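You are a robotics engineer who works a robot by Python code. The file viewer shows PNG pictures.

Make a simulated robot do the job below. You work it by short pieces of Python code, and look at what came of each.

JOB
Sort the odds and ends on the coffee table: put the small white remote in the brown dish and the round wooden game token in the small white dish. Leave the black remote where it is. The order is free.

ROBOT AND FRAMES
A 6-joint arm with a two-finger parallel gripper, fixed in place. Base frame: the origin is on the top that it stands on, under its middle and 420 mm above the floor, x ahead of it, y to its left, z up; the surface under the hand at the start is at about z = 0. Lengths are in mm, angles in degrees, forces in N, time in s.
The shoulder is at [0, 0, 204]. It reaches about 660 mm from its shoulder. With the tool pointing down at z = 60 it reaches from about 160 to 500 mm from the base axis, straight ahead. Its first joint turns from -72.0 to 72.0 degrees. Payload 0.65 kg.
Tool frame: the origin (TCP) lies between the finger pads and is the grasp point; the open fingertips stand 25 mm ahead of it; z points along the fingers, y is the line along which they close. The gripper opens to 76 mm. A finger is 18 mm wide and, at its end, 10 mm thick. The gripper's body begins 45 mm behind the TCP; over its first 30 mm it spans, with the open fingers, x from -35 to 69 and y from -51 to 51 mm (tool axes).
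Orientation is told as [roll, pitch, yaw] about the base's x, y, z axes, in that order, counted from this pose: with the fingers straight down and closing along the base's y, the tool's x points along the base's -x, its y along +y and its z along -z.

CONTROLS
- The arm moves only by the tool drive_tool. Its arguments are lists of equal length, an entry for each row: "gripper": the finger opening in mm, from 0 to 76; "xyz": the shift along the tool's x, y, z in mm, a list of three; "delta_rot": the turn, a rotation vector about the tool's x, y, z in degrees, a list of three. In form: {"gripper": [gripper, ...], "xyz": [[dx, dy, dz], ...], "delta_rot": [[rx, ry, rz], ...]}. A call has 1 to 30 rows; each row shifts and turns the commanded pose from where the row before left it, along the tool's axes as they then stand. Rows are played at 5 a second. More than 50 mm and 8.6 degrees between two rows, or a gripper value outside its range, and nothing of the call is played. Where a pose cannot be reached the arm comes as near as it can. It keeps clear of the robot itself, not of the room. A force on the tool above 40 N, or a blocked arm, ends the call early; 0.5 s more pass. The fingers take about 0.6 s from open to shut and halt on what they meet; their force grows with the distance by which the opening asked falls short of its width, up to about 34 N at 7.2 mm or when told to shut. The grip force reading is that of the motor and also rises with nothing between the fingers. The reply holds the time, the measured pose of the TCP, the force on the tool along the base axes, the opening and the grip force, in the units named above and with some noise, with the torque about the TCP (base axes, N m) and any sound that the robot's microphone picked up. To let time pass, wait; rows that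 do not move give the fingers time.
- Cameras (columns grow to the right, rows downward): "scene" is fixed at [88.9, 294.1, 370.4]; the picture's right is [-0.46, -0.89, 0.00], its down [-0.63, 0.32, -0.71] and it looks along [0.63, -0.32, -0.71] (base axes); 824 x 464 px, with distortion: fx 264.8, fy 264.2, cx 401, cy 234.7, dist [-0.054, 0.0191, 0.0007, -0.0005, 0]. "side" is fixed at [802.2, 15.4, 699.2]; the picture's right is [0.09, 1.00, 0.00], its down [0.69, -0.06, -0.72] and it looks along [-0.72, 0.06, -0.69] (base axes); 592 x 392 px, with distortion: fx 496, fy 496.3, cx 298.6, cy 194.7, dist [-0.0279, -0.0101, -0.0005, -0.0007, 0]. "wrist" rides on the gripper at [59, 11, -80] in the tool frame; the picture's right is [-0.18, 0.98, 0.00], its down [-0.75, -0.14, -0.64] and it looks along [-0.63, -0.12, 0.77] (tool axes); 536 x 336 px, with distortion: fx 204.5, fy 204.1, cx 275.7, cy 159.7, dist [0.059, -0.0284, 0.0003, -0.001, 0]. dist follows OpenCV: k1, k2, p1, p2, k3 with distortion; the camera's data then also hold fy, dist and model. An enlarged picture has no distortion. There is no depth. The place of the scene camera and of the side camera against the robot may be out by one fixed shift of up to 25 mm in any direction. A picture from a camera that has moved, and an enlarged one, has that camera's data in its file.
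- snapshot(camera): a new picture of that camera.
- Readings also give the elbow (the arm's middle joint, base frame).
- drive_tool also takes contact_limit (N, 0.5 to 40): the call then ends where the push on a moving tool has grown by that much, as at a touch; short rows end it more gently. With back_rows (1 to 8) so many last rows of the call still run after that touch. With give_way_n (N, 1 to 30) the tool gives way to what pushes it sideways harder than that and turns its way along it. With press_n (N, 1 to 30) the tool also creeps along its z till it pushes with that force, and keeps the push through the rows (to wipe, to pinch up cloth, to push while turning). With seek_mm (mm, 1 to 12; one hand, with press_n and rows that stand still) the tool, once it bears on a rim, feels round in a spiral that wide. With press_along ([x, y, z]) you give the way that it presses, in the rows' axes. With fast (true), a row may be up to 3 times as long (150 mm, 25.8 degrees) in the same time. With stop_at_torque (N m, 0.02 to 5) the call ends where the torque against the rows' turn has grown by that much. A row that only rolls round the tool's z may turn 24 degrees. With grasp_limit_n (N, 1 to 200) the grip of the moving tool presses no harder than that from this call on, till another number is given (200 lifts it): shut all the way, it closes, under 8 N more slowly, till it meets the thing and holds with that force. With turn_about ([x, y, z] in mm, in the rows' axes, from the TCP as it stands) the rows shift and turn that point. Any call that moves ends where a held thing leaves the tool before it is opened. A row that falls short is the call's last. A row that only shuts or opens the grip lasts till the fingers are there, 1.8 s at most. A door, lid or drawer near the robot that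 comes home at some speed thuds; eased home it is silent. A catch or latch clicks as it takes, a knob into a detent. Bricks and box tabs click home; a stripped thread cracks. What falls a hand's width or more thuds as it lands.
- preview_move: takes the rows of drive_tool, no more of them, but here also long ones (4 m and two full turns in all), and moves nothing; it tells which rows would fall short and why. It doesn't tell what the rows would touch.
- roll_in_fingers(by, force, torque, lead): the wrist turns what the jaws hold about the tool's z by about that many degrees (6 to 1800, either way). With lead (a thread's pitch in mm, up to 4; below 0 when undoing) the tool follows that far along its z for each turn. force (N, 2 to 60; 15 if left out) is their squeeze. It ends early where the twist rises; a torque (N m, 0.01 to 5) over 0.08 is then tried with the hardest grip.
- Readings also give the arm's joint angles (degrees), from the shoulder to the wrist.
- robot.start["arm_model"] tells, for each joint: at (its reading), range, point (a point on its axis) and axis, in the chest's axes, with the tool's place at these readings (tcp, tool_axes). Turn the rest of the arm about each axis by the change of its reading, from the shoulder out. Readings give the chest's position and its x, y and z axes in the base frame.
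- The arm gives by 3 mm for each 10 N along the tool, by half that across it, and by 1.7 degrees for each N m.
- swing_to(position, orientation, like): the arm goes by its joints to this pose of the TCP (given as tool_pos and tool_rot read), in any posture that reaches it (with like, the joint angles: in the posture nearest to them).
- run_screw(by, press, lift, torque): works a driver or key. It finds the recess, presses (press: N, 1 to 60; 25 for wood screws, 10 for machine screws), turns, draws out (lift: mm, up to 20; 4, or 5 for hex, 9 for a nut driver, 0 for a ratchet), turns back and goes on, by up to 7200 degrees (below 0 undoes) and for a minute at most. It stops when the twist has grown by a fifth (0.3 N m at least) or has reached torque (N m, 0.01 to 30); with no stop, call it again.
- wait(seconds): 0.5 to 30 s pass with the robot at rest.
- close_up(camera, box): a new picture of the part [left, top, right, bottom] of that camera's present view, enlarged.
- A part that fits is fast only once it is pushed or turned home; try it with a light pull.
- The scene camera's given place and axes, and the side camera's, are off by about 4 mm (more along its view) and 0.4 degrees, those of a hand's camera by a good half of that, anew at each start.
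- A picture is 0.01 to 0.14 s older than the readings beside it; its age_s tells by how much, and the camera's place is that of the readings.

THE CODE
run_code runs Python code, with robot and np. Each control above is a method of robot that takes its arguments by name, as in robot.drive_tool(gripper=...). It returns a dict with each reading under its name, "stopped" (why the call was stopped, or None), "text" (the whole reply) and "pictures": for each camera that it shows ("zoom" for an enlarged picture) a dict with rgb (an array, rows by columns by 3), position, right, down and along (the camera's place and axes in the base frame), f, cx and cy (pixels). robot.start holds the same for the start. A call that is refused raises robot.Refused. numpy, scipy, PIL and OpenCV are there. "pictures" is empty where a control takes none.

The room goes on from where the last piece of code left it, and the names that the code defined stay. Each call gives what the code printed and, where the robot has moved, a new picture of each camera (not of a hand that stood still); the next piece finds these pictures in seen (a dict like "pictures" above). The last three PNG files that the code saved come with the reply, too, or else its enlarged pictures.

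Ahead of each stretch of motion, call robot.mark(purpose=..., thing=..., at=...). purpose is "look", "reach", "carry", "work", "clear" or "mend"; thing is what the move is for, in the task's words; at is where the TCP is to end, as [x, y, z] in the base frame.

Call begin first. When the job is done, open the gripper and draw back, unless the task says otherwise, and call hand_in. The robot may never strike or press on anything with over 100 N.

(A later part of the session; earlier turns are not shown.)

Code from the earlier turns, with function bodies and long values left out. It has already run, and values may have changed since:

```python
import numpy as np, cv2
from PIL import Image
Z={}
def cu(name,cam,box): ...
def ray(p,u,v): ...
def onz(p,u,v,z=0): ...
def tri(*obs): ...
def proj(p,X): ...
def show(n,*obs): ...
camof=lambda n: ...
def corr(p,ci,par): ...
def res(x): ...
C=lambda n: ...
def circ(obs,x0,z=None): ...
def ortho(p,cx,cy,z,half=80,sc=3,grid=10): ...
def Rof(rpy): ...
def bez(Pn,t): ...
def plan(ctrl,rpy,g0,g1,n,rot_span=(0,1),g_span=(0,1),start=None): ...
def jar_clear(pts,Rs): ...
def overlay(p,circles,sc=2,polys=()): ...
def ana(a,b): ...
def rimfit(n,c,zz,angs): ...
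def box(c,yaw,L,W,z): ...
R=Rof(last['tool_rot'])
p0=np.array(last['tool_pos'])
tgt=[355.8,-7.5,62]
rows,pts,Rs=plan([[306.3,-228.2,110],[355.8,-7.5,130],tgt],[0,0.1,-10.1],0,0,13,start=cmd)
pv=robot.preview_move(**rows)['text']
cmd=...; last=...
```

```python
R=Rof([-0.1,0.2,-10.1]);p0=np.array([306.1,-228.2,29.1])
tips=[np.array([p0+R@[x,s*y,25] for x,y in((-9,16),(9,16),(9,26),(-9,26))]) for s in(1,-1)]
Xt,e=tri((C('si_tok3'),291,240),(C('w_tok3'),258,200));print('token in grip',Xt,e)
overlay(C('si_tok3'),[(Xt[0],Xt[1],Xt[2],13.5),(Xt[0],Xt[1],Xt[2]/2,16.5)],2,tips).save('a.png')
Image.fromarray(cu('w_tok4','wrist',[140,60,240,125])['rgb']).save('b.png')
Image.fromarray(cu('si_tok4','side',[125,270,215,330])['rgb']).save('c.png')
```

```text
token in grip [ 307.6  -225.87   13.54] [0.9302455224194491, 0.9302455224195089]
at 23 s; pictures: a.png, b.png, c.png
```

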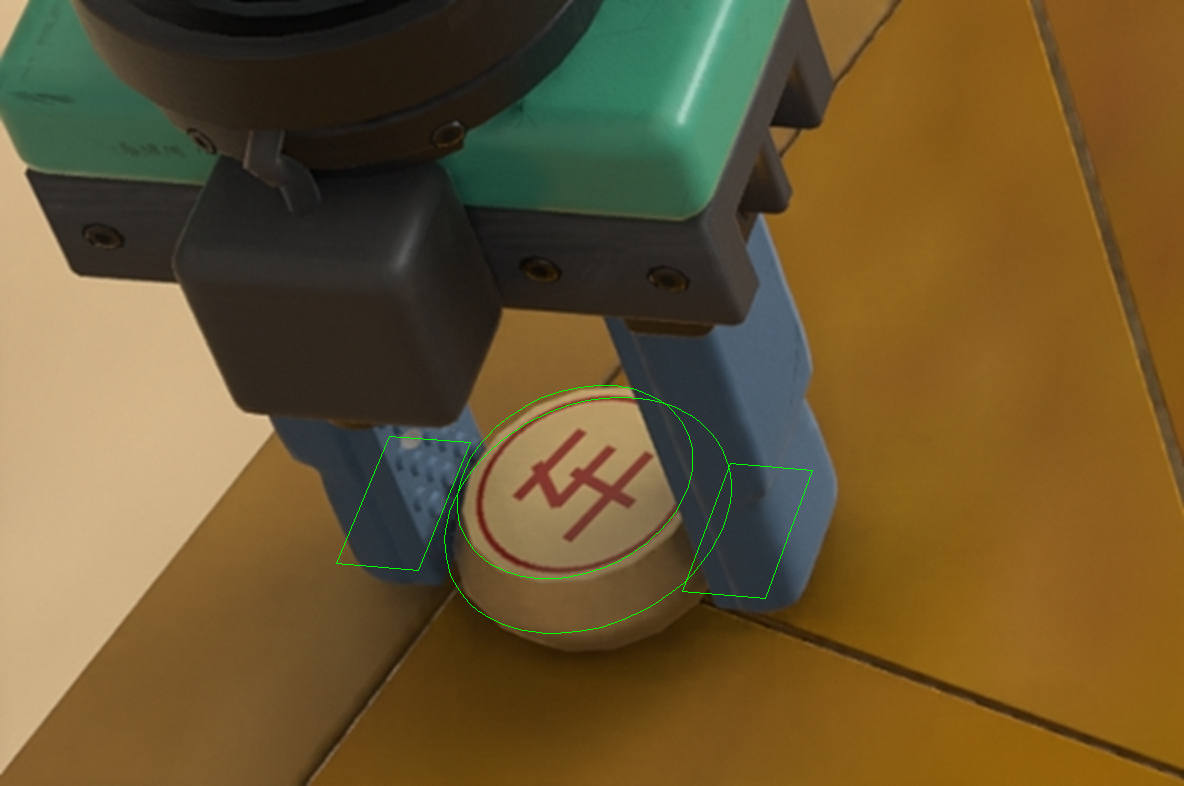

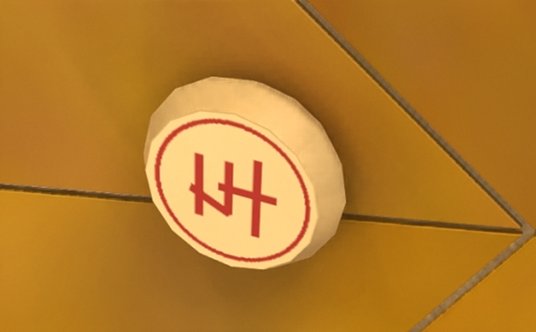

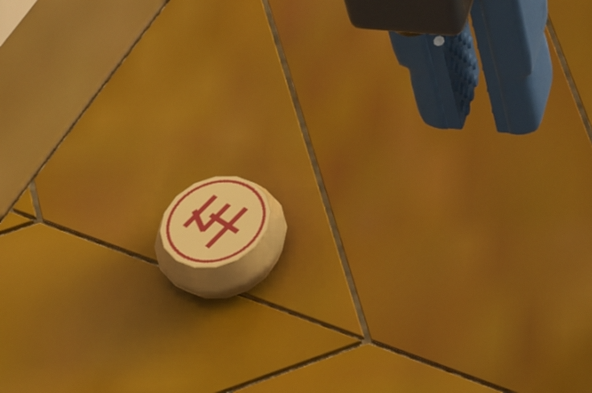

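```python
a1=onz(C('w_tok4'),231,189,14.2);a2=onz(C('si_tok4'),217,220,14.2);a3=onz(C('sc_d'),746,267,14.2);print(a1,a2,a3,Z['w_tok4']['position'])
T=(a1+a2+[-1,-2,0])/2;print(T)
cmd=dict(tool_pos=last['tool_pos'],tool_rot=last['tool_rot'])
tgt=[T[0],T[1],55]
rows,pts,Rs=plan([[T[0],T[1],110],[T[0],T[1],90],tgt],[0,0,-10],56,56,8,start=cmd)
print(pts)
if np.linalg.norm(a1-a2)<6:
    robot.mark(purpose='mend',thing='round wooden game token',at=[float(T[0]),float(T[1]),26])
    last=robot.drive_tool(**rows); print(last['text'])
    cmd=dict(tool_pos=tgt,tool_rot=[0,0,-10])
    cu('w_tok5','wrist',[200,40,360,150]);p0=last['tool_pos']
    overlay(C('w_tok5'),[(p0[0],p0[1],14.2,13.5),(p0[0],p0[1],7.1,16.5)],2).save('a.png')
```

```text
[ 319.72 -180.94   14.2 ] [ 321.38 -180.03   14.2 ] [ 321.28 -179.55   14.2 ] [278.3 -83.  180.1]
[ 320.05 -181.49   14.2 ]
[[ 335.5  -104.9   102.4 ]
 [ 334.66 -109.08  102.79]
 [ 332.25 -121.    103.66]
 [ 328.64 -138.88  103.91]
 [ 324.44 -159.74  101.  ]
 [ 321.04 -176.6    88.96]
 [ 320.13 -181.11   71.47]
 [ 320.05 -181.48   59.28]
 [ 320.05 -181.49   55.  ]]
clock: 24.9
tool_pos: [320.3, -181.1, 54.0]
tool_rot: [-0.1, -0.1, -10.0]
wrist_force: [-0.6, -0.9, 0.2]
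moment: [-0.02, 0.03, 0.01]
width: 55.8
grasp_force: 0.0
joint angles: [29.5, 38.7, 0.0, 134.6, -0.1, 90.0, -19.4]
elbow: [111.1, -61.5, 362.2]
joints allow a turn about the tool's z of: [190.0, -150.0]
chest position: [-0.1, 0.2, 204.1]
chest axes: [[1.0, 0.0, 0.0], [0.0, 1.0, 0.0], [0.0, 0.0, 1.0]]
at 25 s; pictures: scene, wrist, side, a.png
```

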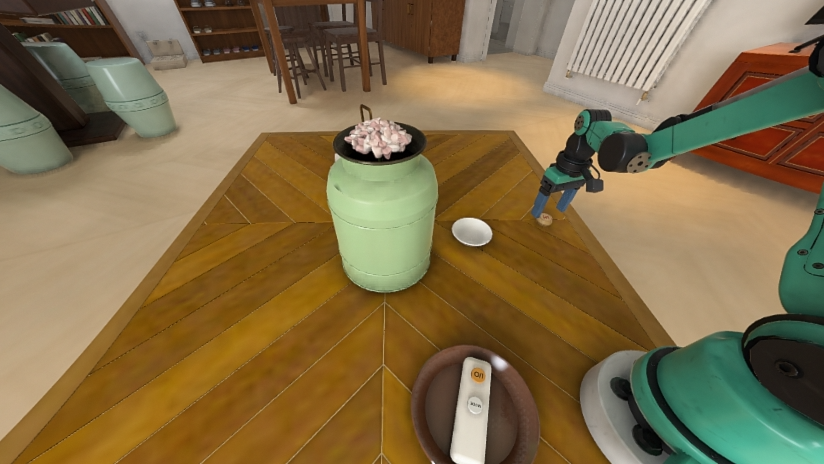

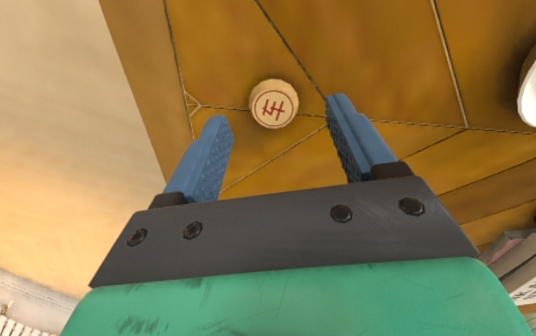

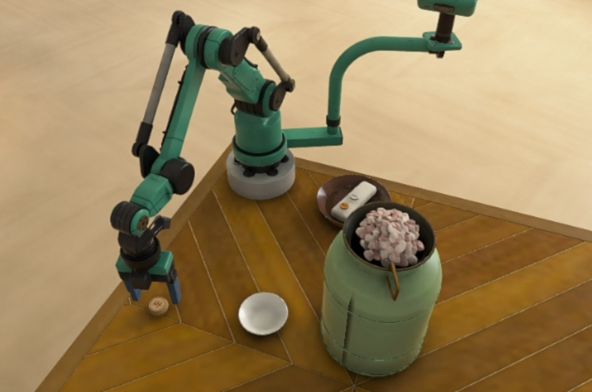

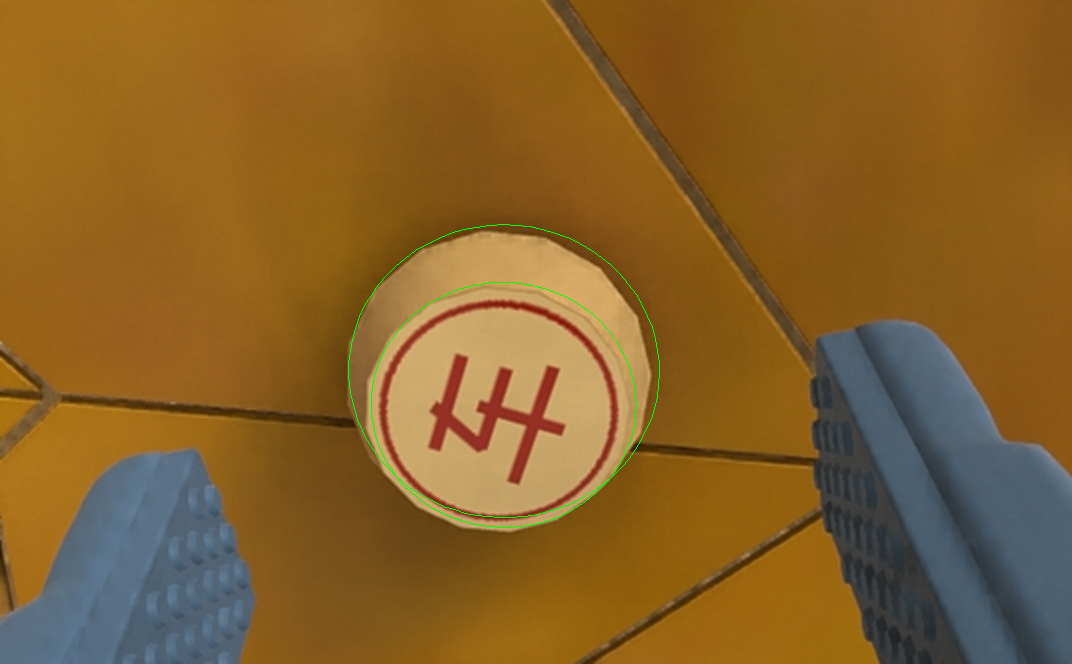

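```python
dz=[4,5,5,5,4,3,1.7,1]
last=robot.drive_tool(gripper=[56]*len(dz),xyz=[[0,0,d] for d in dz],delta_rot=[[0,0,0]]*len(dz),contact_limit=3.5); print(last['text'])
if last['tool_pos'][2]<27:
    last=robot.drive_tool(gripper=[0],xyz=[[0,0,0]],delta_rot=[[0,0,0]],grasp_limit_n=20); print(last['text'])
cu('w_tok6','wrist',[200,60,360,170]);cu('si_tok6','side',[120,270,195,325]);
```

```text
clock: 26.7
tool_pos: [320.0, -181.3, 25.6]
tool_rot: [-0.1, -0.1, -10.0]
wrist_force: [-1.1, -0.4, 0.7]
moment: [-0.01, 0.0, 0.0]
width: 55.8
grasp_force: 0.1
joint angles: [29.5, 44.7, 0.0, 140.7, -0.1, 90.0, -19.4]
elbow: [121.3, -68.6, 342.9]
joints allow a turn about the tool's z of: [190.0, -150.0]
chest position: [-0.1, 0.2, 204.1]
chest axes: [[1.0, 0.0, 0.0], [0.0, 1.0, 0.0], [0.0, 0.0, 1.0]]
clock: 28.1
tool_pos: [320.0, -181.3, 25.5]
tool_rot: [-0.1, -0.1, -10.0]
wrist_force: [0.3, 0.2, -0.1]
mean force: [0.07, -0.02, -0.12]
moment: [-0.02, -0.01, -0.01]
width: 31.7
grasp_force: 17.9
joint angles: [29.5, 44.8, 0.0, 140.7, -0.1, 90.0, -19.4]
elbow: [121.3, -68.6, 342.9]
joints allow a turn about the tool's z of: [190.0, -150.0]
chest position: [-0.1, 0.2, 204.1]
chest axes: [[1.0, 0.0, 0.0], [0.0, 1.0, 0.0], [0.0, 0.0, 1.0]]
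at 28 s; pictures: scene, wrist, side, 072_zoom.png, 073_zoom.png
```

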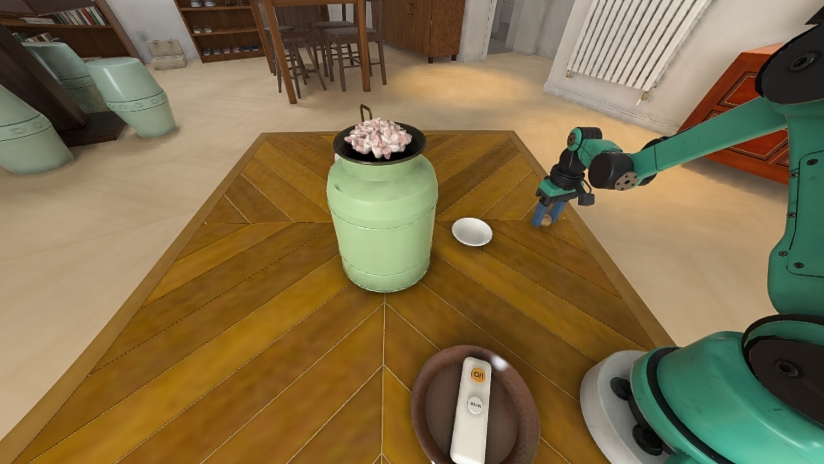

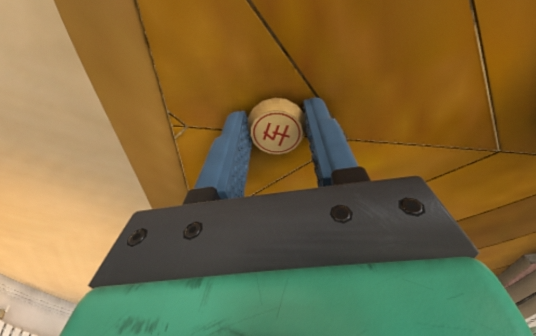

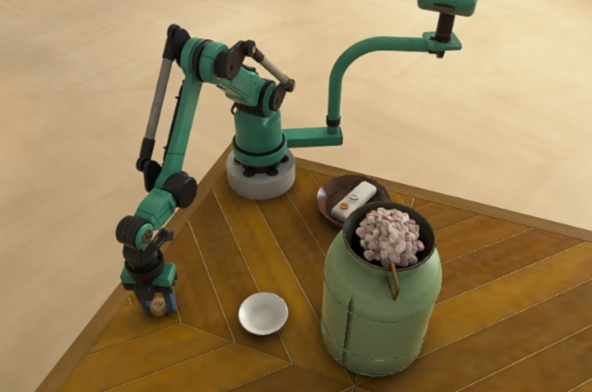

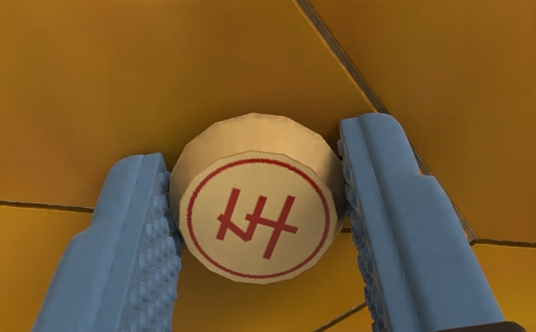

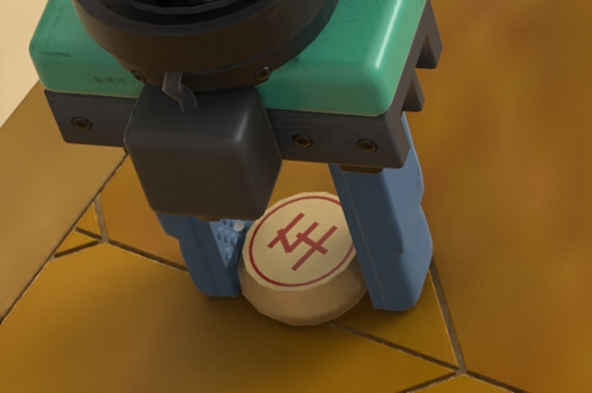

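```python
cmd=dict(tool_pos=[320.0,-181.4,26.2],tool_rot=[-0.05,-0.05,-10])
tgt=[355.8,-7.5,57]
rows,pts,Rs=plan([[320,-181.4,85],[355.8,-7.5,95],tgt],[0,0,-10],0,0,14,start=cmd)
print(np.c_[pts,jar_clear(pts,Rs)])
robot.mark(purpose='carry',thing='round wooden game token',at=[355.8,-7.5,36])
last=robot.drive_tool(**rows); print(last['text'])
cmd=dict(tool_pos=tgt,tool_rot=[0,0,-10])
p0=last['tool_pos']
cu('w_d','wrist',[180,30,380,170]);overlay(C('w_d'),[(p0[0],p0[1],19.6,39.5),(p0[0],p0[1],p0[2]-11.3,13.5)],2).save('a.png')
cu('si_d','side',[215,255,325,345]);overlay(C('si_d'),[(356.4,-6.3,19.6,39.5),(356.4,-6.3,p0[2]-11.3,13.5)],1).save('b.png')
cu('sc_d','scene',[420,165,540,255]);overlay(C('sc_d'),[(356.4,-6.3,19.6,39.5),(356.4,-6.3,p0[2]-11.3,13.5)],1).save('c.png')
```

```text
[[ 320.   -181.4    26.2   210.  ]
 [ 320.02 -181.28   28.81  210.  ]
 [ 320.37 -179.58   36.29  208.  ]
 [ 321.68 -173.23   46.79  202.  ]
 [ 324.23 -160.85   57.3   189.  ]
 [ 327.79 -143.55   66.08  172.  ]
 [ 332.02 -123.     72.69  151.  ]
 [ 336.61 -100.72   77.08  128.  ]
 [ 341.26  -78.12   79.25  105.  ]
 [ 345.7   -56.57   79.23   83.  ]
 [ 349.65  -37.36   77.03   63.  ]
 [ 352.85  -21.82   72.62   47.  ]
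 [ 354.97  -11.53   66.16   37.  ]
 [ 355.74   -7.78   59.59   33.  ]
 [ 355.8    -7.5    57.     33.  ]]
clock: 31.2
tool_pos: [356.9, -8.0, 56.1]
tool_rot: [-0.1, -0.1, -10.0]
wrist_force: [0.0, 0.0, -0.4]
moment: [0.02, 0.01, 0.01]
width: 31.7
grasp_force: 18.3
joint angles: [1.2, 36.0, 0.0, 135.9, -0.1, 90.0, 8.9]
elbow: [115.3, -3.9, 367.2]
joints allow a turn about the tool's z of: [160.0, -180.0]
chest position: [-0.1, 0.2, 204.1]
chest axes: [[1.0, 0.0, 0.0], [0.0, 1.0, 0.0], [0.0, 0.0, 1.0]]
at 31 s; pictures: scene, wrist, side, a.png, b.png, c.png
```

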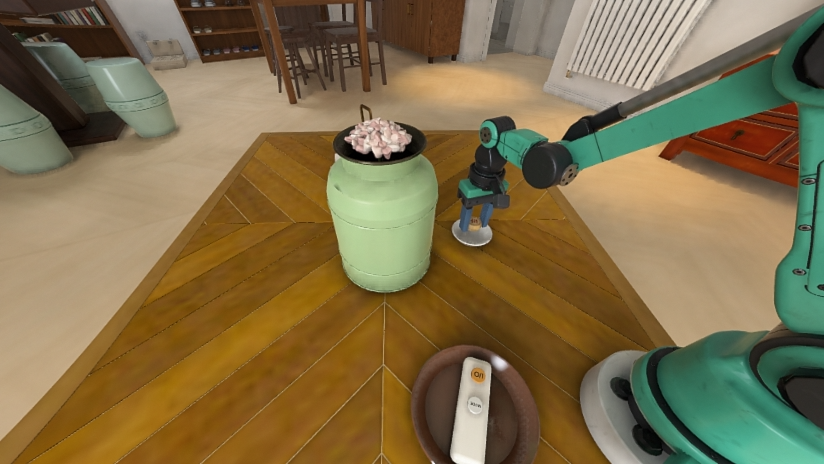

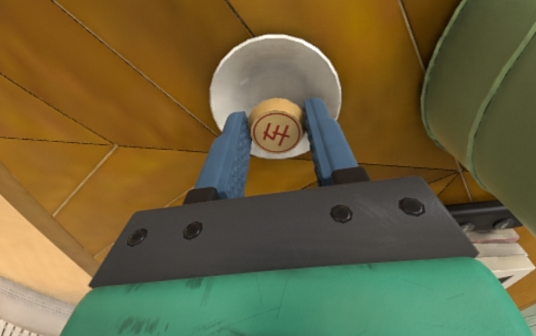

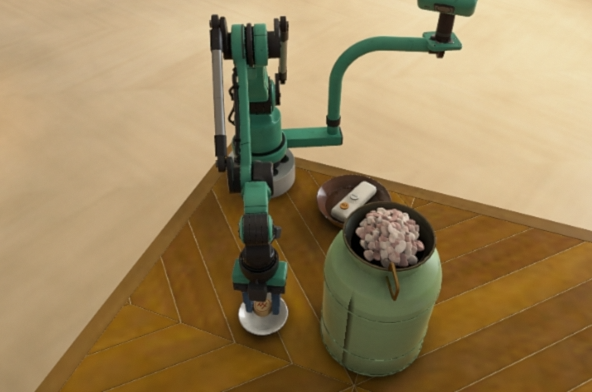

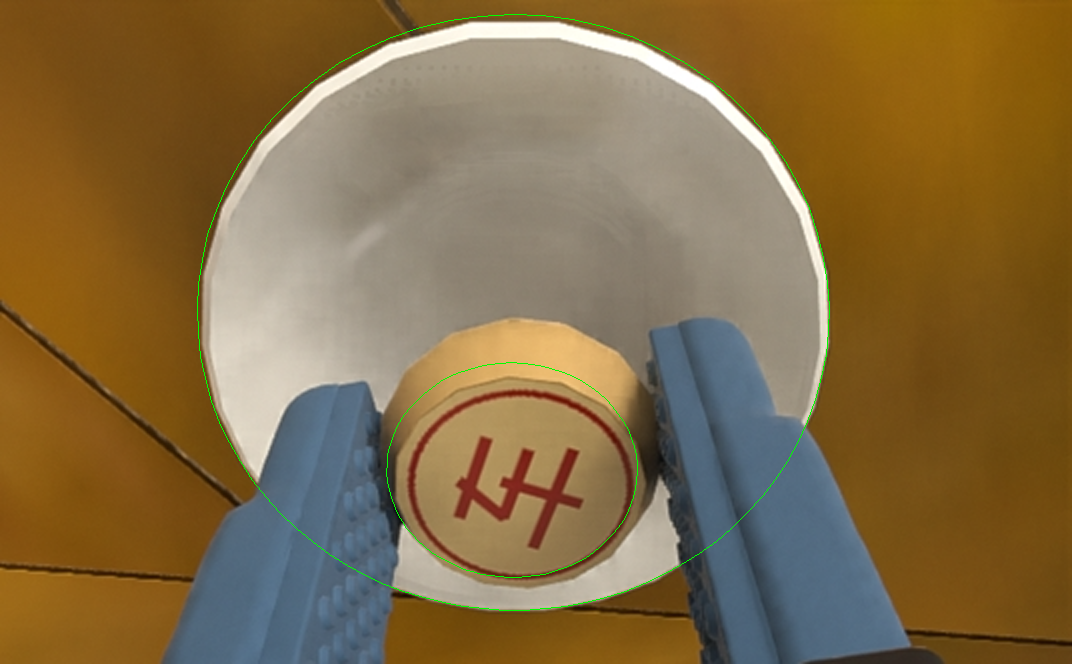

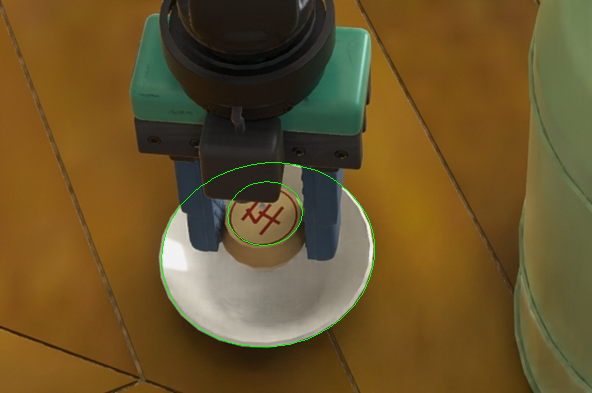

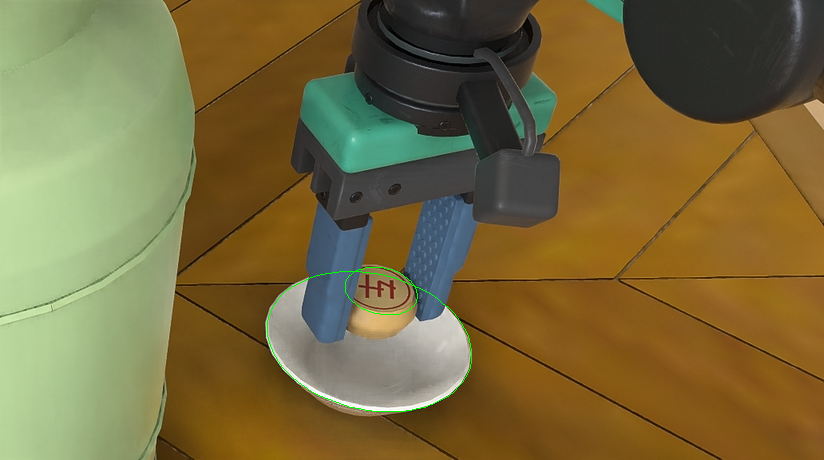

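```python
dz=[3,4,4,3,2,2,1.5,1.5,1.5,1.5]
last=robot.drive_tool(gripper=[0]*len(dz),xyz=[[0,0,d] for d in dz],delta_rot=[[0,0,0]]*len(dz),contact_limit=2.5); print(last['text'])
cu('w_d2','wrist',[180,30,380,170]);cu('si_d2','side',[225,280,305,345]);cu('sc_d2','scene',[435,200,515,255]);
```

```text
clock: 33.4
tool_pos: [355.2, -7.3, 38.2]
tool_rot: [-0.1, -0.1, -10.0]
wrist_force: [0.3, 0.2, 0.5]
moment: [0.01, 0.01, -0.01]
width: 31.7
grasp_force: 17.9
joint angles: [1.1, 39.7, 0.0, 140.5, -0.1, 90.1, 9.0]
elbow: [131.1, -3.3, 359.2]
joints allow a turn about the tool's z of: [160.0, -180.0]
chest position: [-0.1, 0.2, 204.1]
chest axes: [[1.0, 0.0, 0.0], [0.0, 1.0, 0.0], [0.0, 0.0, 1.0]]
stopped in row 8: the force on the tool changed by as much as was asked; the commanded pose now lies on the row's line, as far along as the tool got
at 33 s; pictures: scene, wrist, side, 081_zoom.png, 082_zoom.png, 083_zoom.png
```

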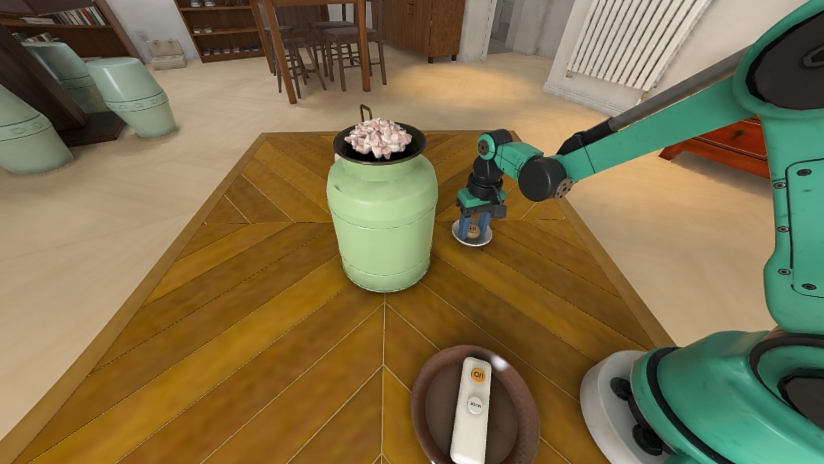

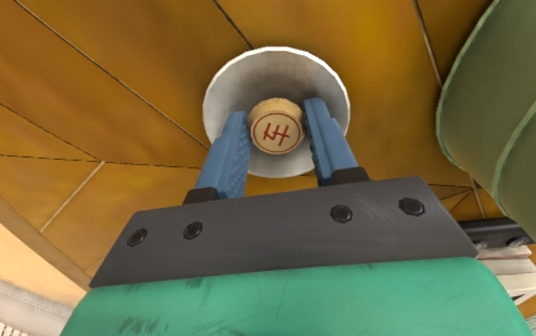

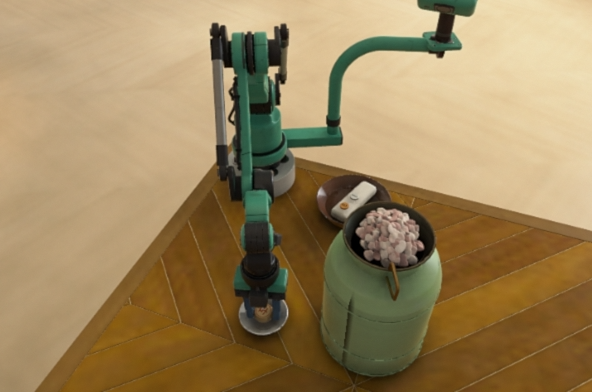

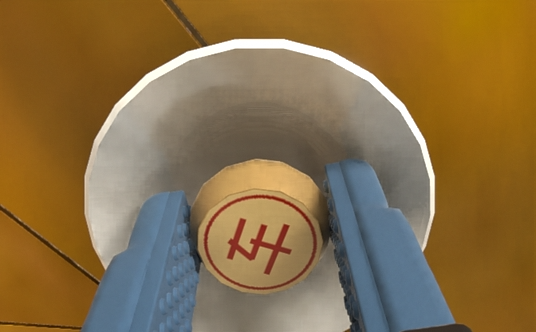

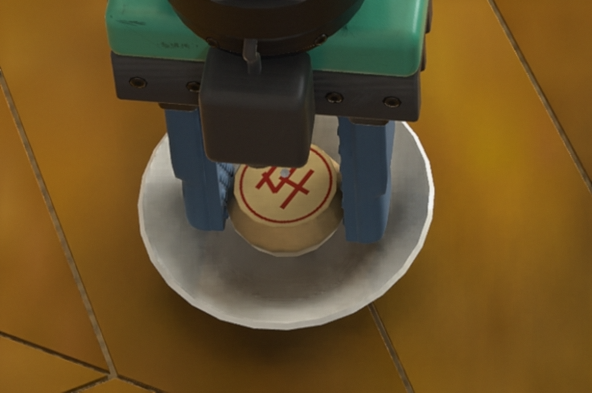

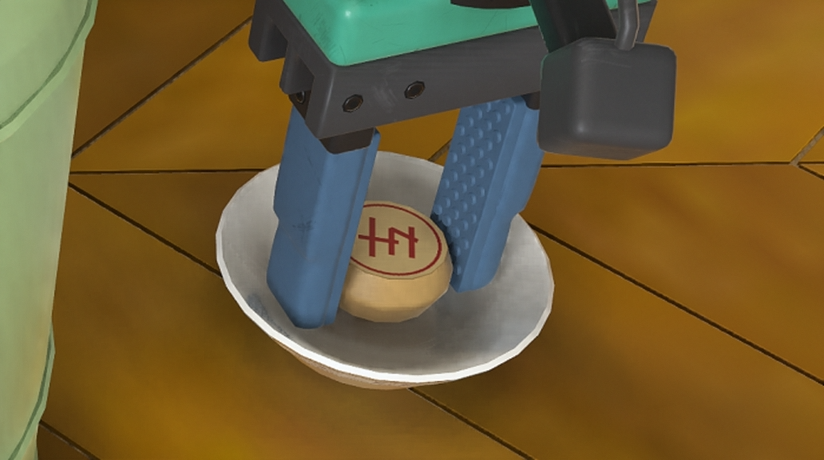

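```python
robot.mark(purpose='clear',thing='round wooden game token',at=[300,-50,160])
last=robot.drive_tool(gripper=[38]*4,xyz=[[0,0,-2.5],[0,0,0],[0,0,0],[0,0,0]],delta_rot=[[0,0,0]]*4); print(last['text'])
cu('w_d2','wrist',[180,30,380,170]);cu('sc_d2','scene',[435,200,515,255]);
```

```text
clock: 34.3
tool_pos: [354.4, -7.1, 39.4]
tool_rot: [-0.1, -0.1, -10.0]
wrist_force: [0.2, 0.5, -1.1]
mean force: [-0.02, -0.07, -0.39]
moment: [0.01, 0.0, 0.0]
width: 35.9
grasp_force: 0.1
joint angles: [1.1, 39.3, 0.0, 140.1, -0.1, 90.1, 9.0]
elbow: [126.5, -3.7, 359.2]
joints allow a turn about the tool's z of: [160.0, -180.0]
chest position: [-0.1, 0.2, 204.1]
chest axes: [[1.0, 0.0, 0.0], [0.0, 1.0, 0.0], [0.0, 0.0, 1.0]]
at 34 s; pictures: scene, wrist, side, 086_zoom.png, 087_zoom.png
```

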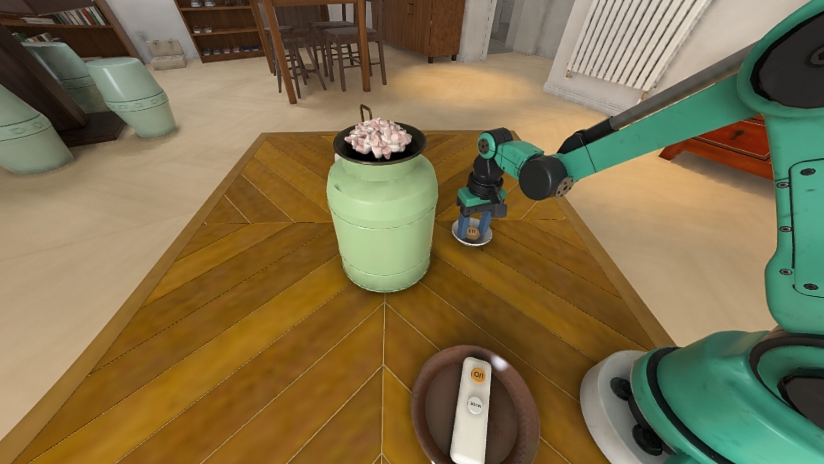

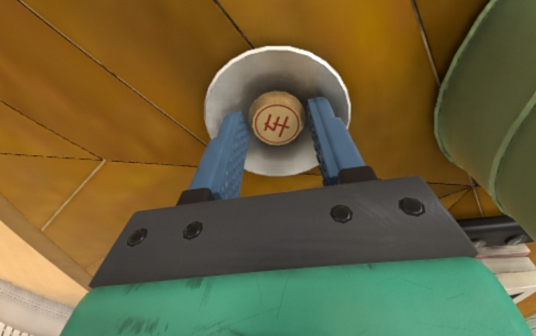

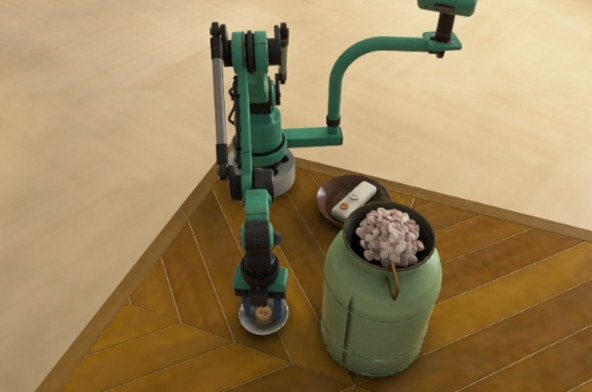

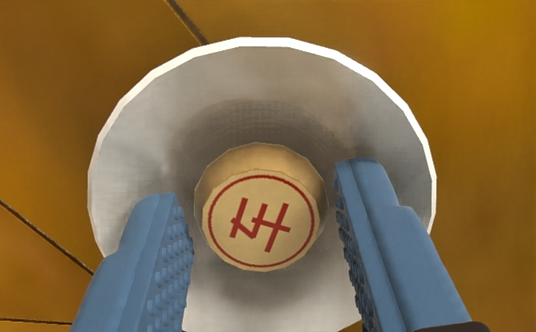

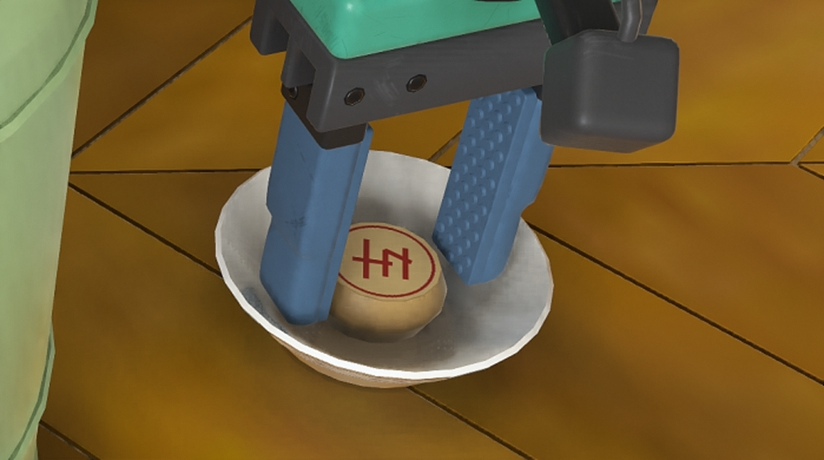

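```python
p0=last['tool_pos']
rows,pts,Rs=plan([[p0[0],p0[1],100],[p0[0],p0[1],130],[300,-50,160]],[0,0,-10],38,76,10,g_span=(.4,.9))
print(np.c_[pts,jar_clear(pts,Rs)])
last=robot.drive_tool(**rows); print(last['text'])
cu('e1','side',[215,160,470,380]);cu('e2','scene',[320,200,600,463]);cu('e3','wrist',[290,60,536,230]);
```

```text
[[354.4   -7.1   39.4   32.  ]
 [354.4   -7.1   43.13  32.  ]
 [354.37  -7.13  53.96  32.  ]
 [354.03  -7.39  70.83  33.  ]
 [352.24  -8.8   91.94  35.  ]
 [346.43 -13.39 114.22  40.  ]
 [335.21 -22.23 132.82  51.  ]
 [321.93 -32.7  145.65  63.  ]
 [310.37 -41.82 153.86  74.  ]
 [302.68 -47.89 158.5   82.  ]
 [300.   -50.   160.    85.  ]]
clock: 36.8
tool_pos: [303.0, -49.9, 161.0]
tool_rot: [0.1, 0.3, -10.1]
wrist_force: [-1.1, 0.0, -0.5]
moment: [0.0, -0.01, 0.02]
width: 42.0
grasp_force: 0.0
joint angles: [9.4, 6.3, 0.0, 112.2, 0.1, 90.3, 0.7]
elbow: [21.6, -3.0, 402.2]
joints allow a turn about the tool's z of: [170.0, -170.0]
chest position: [-0.1, 0.2, 204.1]
chest axes: [[1.0, 0.0, 0.0], [0.0, 1.0, 0.0], [0.0, 0.0, 1.0]]
at 37 s; pictures: scene, wrist, side, 090_zoom.png, 091_zoom.png, 092_zoom.png
```

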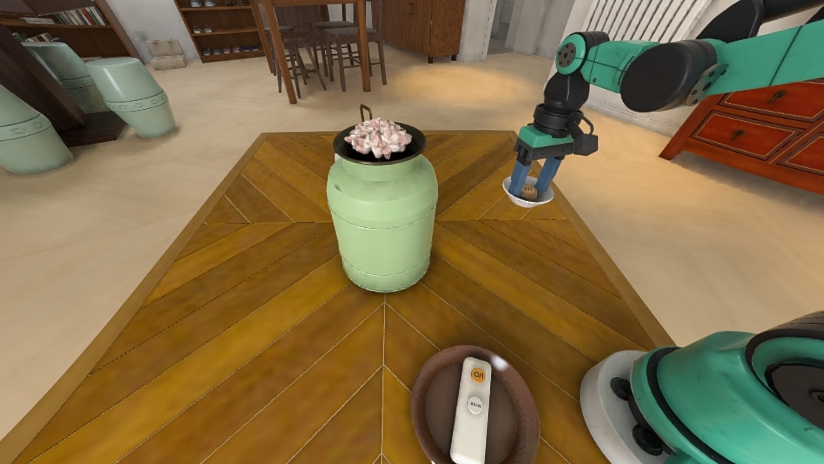

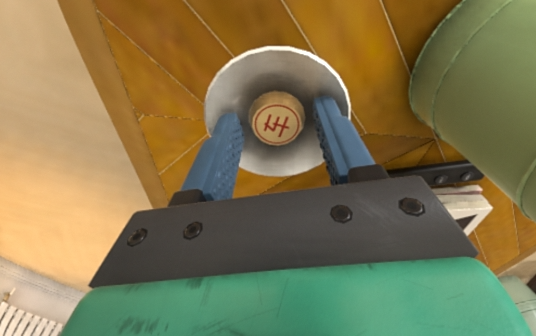

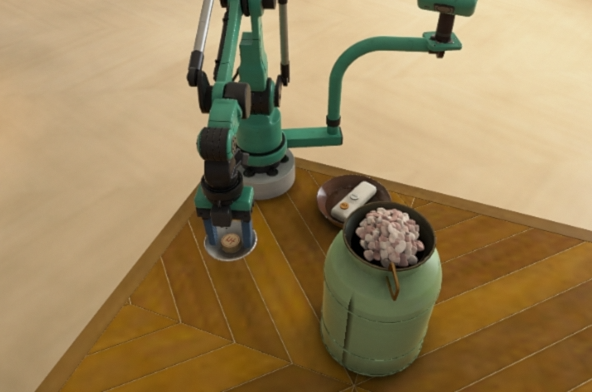

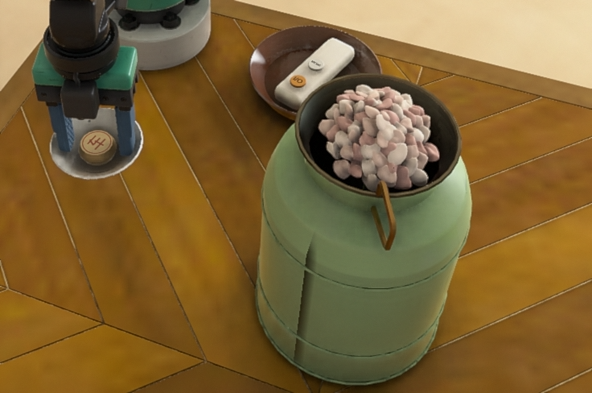

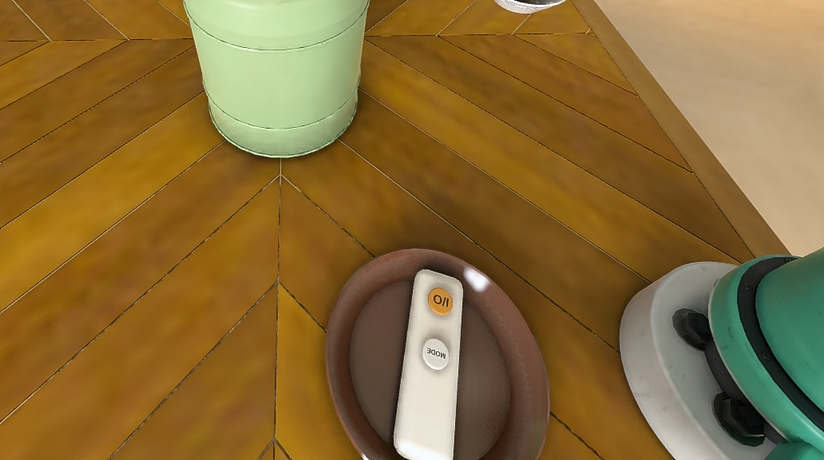

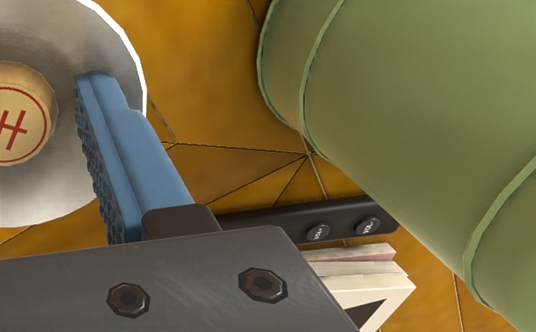

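```python
cmd=dict(tool_pos=[301.6,-50.3,161.2],tool_rot=[0,0.05,-10])
tgt=[355.8,-7.5,49]
rows,pts,Rs=plan([[355.8,-7.5,130],[355.8,-7.5,100],tgt],[0,0.05,-10],76,76,11,start=cmd)
robot.mark(purpose='mend',thing='small white dish',at=[355.8,-7.5,39.4])
last=robot.drive_tool(**rows); print(last['text'])
if last['stopped'] is None:
    dz=[2,2,2,1.5,1.2,1,1,1]
    last=robot.drive_tool(gripper=[76]*len(dz),xyz=[[0,0,d] for d in dz],delta_rot=[[0,0,0]]*len(dz),contact_limit=2.5); print(last['text'])
cu('w_d3','wrist',[180,30,380,170])
Image.fromarray(Z['w_d3']['rgb']).save('a.png')
cu('si_d','side',[215,255,325,345]);overlay(C('si_d'),[(356.4,-6.3,19.6,39.5)],1).save('b.png')
cu('sc_d','scene',[435,200,515,255]);overlay(C('sc_d'),[(356.4,-6.3,19.6,39.5)],1).save('c.png')
```

```text
clock: 39.6
tool_pos: [355.7, -6.8, 48.9]
tool_rot: [0.1, 0.3, -10.1]
wrist_force: [-0.6, 0.7, -0.8]
moment: [-0.01, -0.04, 0.01]
width: 42.6
grasp_force: 0.2
joint angles: [1.3, 37.5, 0.0, 137.8, 0.1, 90.3, 8.8]
elbow: [121.1, -5.1, 361.1]
joints allow a turn about the tool's z of: [160.0, -180.0]
chest position: [-0.1, 0.2, 204.1]
chest axes: [[1.0, 0.0, 0.0], [0.0, 1.0, 0.0], [0.0, 0.0, 1.0]]
clock: 41.6
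tool_pos: [355.1, -6.7, 38.6]
tool_rot: [0.1, 0.3, -10.1]
wrist_force: [-0.1, 0.7, -1.3]
moment: [0.05, 0.04, -0.03]
width: 42.9
grasp_force: 0.0
joint angles: [1.3, 39.7, 0.0, 140.0, 0.1, 90.3, 8.8]
elbow: [127.0, -0.3, 358.1]
joints allow a turn about the tool's z of: [160.0, -180.0]
chest position: [-0.1, 0.2, 204.1]
chest axes: [[1.0, 0.0, 0.0], [0.0, 1.0, 0.0], [0.0, 0.0, 1.0]]
stopped in row 7: the force on the tool changed by as much as was asked; the commanded pose now lies on the row's line, as far along as the tool got
at 42 s; pictures: scene, wrist, side, a.png, b.png, c.png
```

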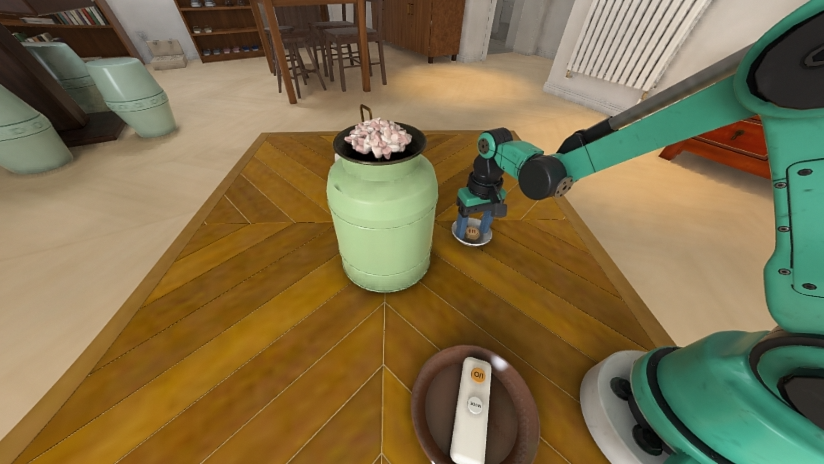

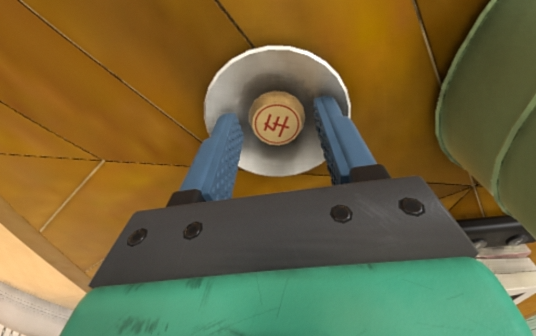

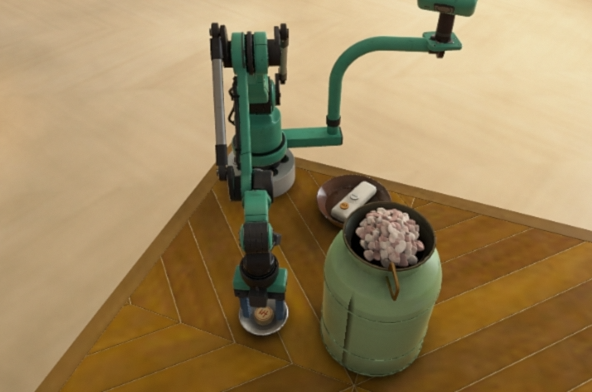

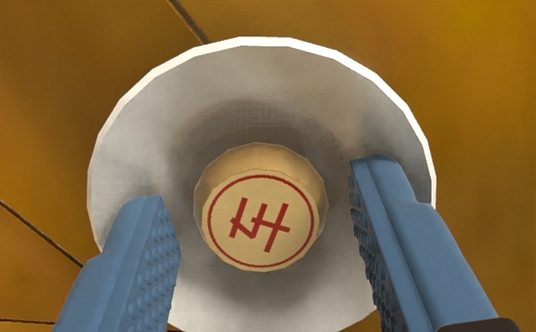

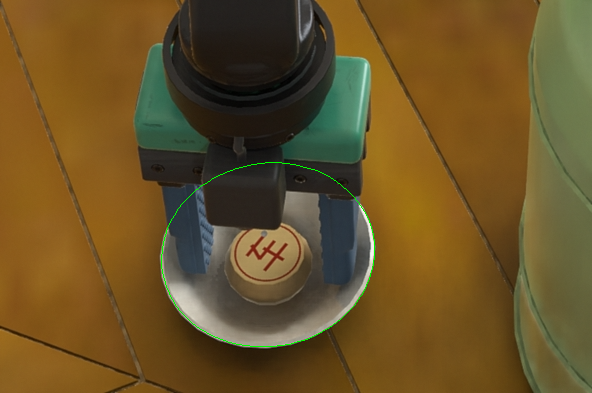

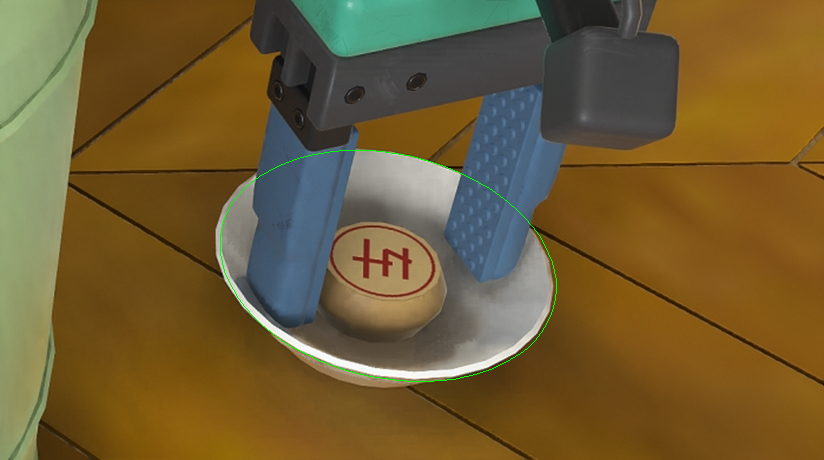

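```python
last=robot.drive_tool(gripper=[33],xyz=[[0,0,0]],delta_rot=[[0,0,0]]); print(last['text'])
cu('w_d4','wrist',[180,30,380,170]);cu('si_d4','side',[225,280,305,345]);
```

```text
clock: 45.1
tool_pos: [355.1, -6.7, 38.5]
tool_rot: [0.0, 0.3, -10.0]
wrist_force: [-0.3, 0.2, -0.3]
mean force: [-0.24, 0.06, 0.91]
moment: [-0.03, 0.0, -0.02]
width: 31.7
grasp_force: 0.5
joint angles: [1.2, 39.7, 0.0, 140.0, 0.0, 90.3, 8.8]
elbow: [127.0, -0.3, 358.1]
joints allow a turn about the tool's z of: [160.0, -180.0]
chest position: [-0.1, 0.2, 204.1]
chest axes: [[1.0, 0.0, 0.0], [0.0, 1.0, 0.0], [0.0, 0.0, 1.0]]
at 45 s; pictures: scene, wrist, side, 101_zoom.png, 102_zoom.png
```

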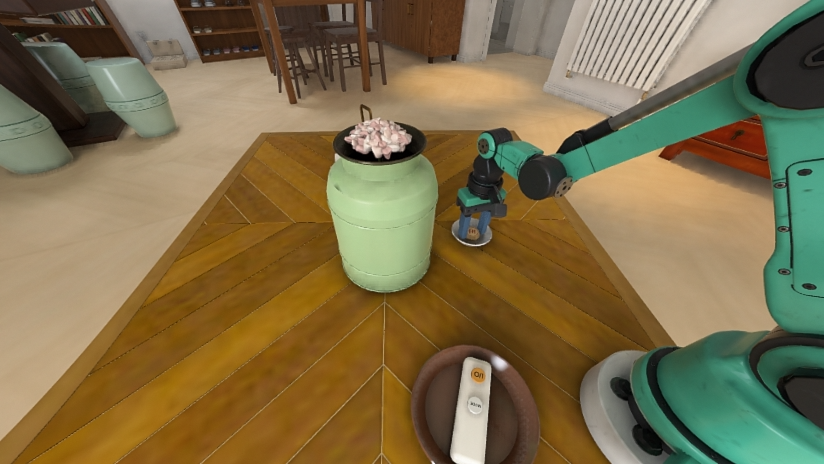

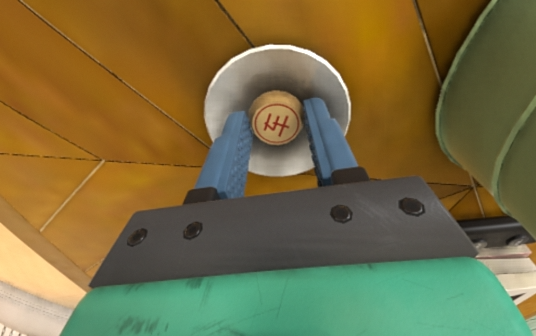

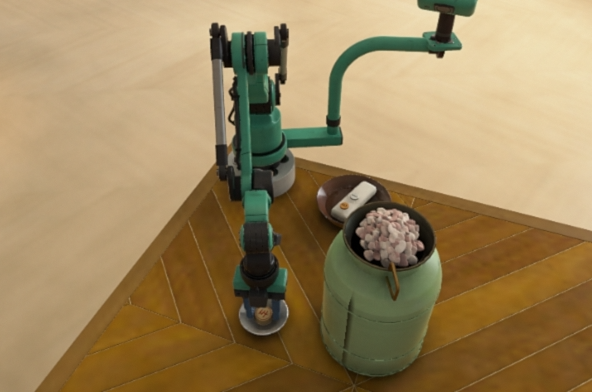

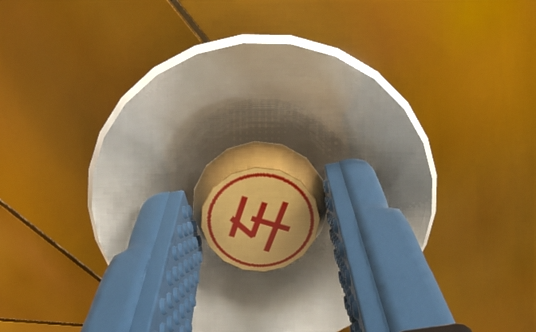

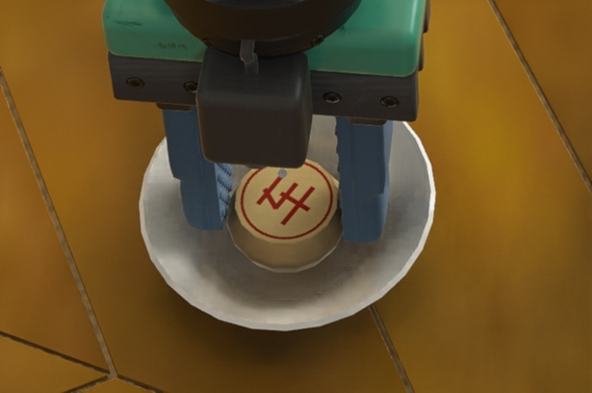

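```python
robot.mark(purpose='clear',thing='round wooden game token',at=[300,-50,160])
dz=[2,4,5,4,3]
last=robot.drive_tool(gripper=[33]*len(dz),xyz=[[0,0,-d] for d in dz],delta_rot=[[0,0,0]]*len(dz)); print(last['text'])
Image.fromarray(cu('w_d5','wrist',[180,30,380,170])['rgb']).save('a.png')
cu('sc_d','scene',[435,200,515,255]);overlay(C('sc_d'),[(356.4,-6.3,19.6,39.5)],1).save('c.png')
```

```text
clock: 46.4
tool_pos: [354.8, -7.2, 56.9]
tool_rot: [0.0, 0.3, -10.1]
wrist_force: [-0.9, 0.1, 0.1]
moment: [-0.01, -0.01, 0.02]
width: 31.7
grasp_force: 0.1
joint angles: [1.1, 35.9, 0.0, 135.7, 0.0, 90.3, 8.9]
elbow: [117.0, -1.8, 366.8]
joints allow a turn about the tool's z of: [160.0, -180.0]
chest position: [-0.1, 0.2, 204.1]
chest axes: [[1.0, 0.0, 0.0], [0.0, 1.0, 0.0], [0.0, 0.0, 1.0]]
at 46 s; pictures: scene, wrist, side, a.png, c.png
```

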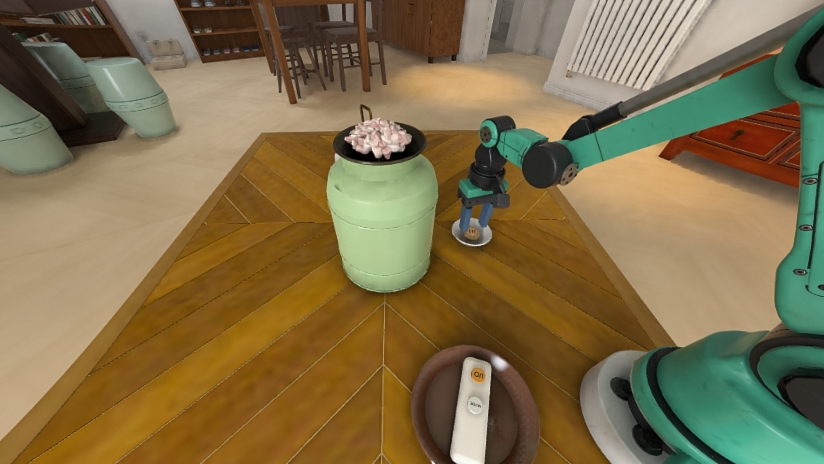

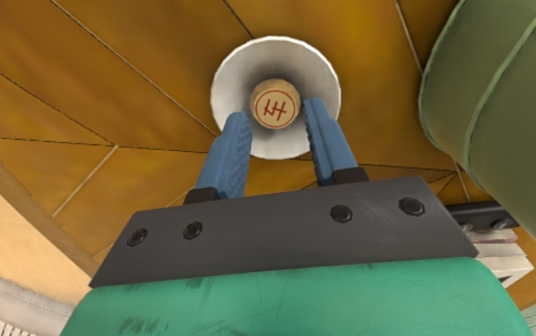

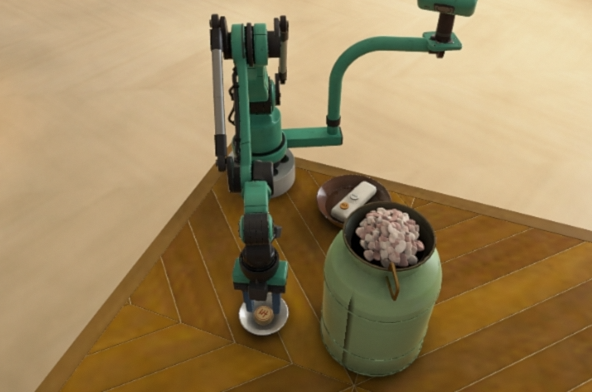

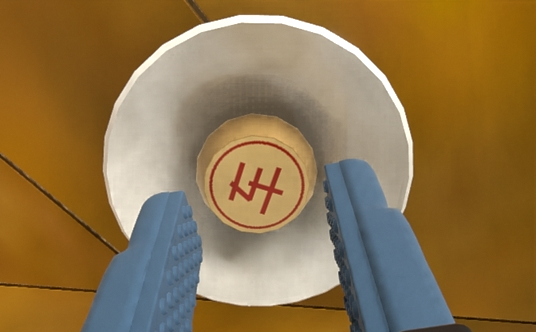

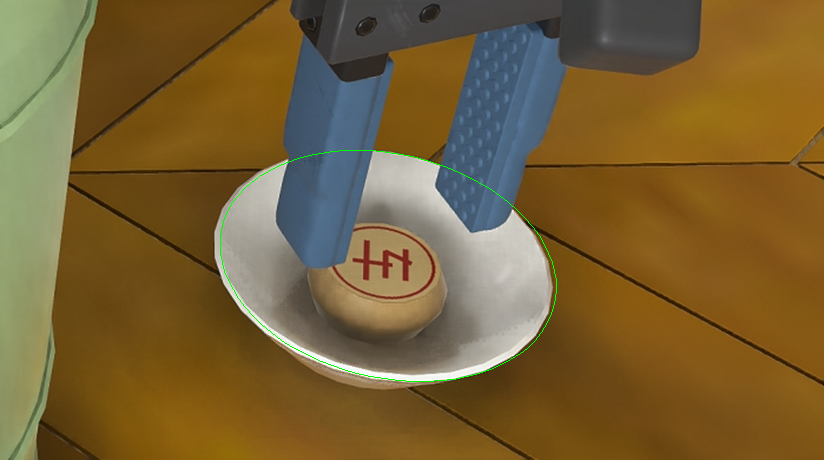

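```python
p0=last['tool_pos']
rows,pts,Rs=plan([[p0[0],p0[1],100],[p0[0]-10,p0[1]-8,130],[300,-50,160]],[0,0.3,-10],33,76,8,g_span=(.2,.75))
last=robot.drive_tool(**rows); print(last['text'])
cu('e1','side',[215,160,470,380]);cu('e2','scene',[320,200,600,463]);cu('e3','wrist',[290,60,536,230]);
```

```text
clock: 48.3
tool_pos: [299.4, -50.7, 160.1]
tool_rot: [0.1, 0.2, -10.0]
wrist_force: [-0.8, -0.1, -0.3]
moment: [0.01, -0.01, -0.02]
width: 75.7
grasp_force: 0.1
joint angles: [9.6, 5.7, 0.0, 112.6, 0.1, 90.2, 0.4]
elbow: [19.8, -2.7, 404.4]
joints allow a turn about the tool's z of: [170.0, -170.0]
chest position: [-0.1, 0.2, 204.1]
chest axes: [[1.0, 0.0, 0.0], [0.0, 1.0, 0.0], [0.0, 0.0, 1.0]]
at 48 s; pictures: scene, wrist, side, 109_zoom.png, 110_zoom.png, 111_zoom.png
```

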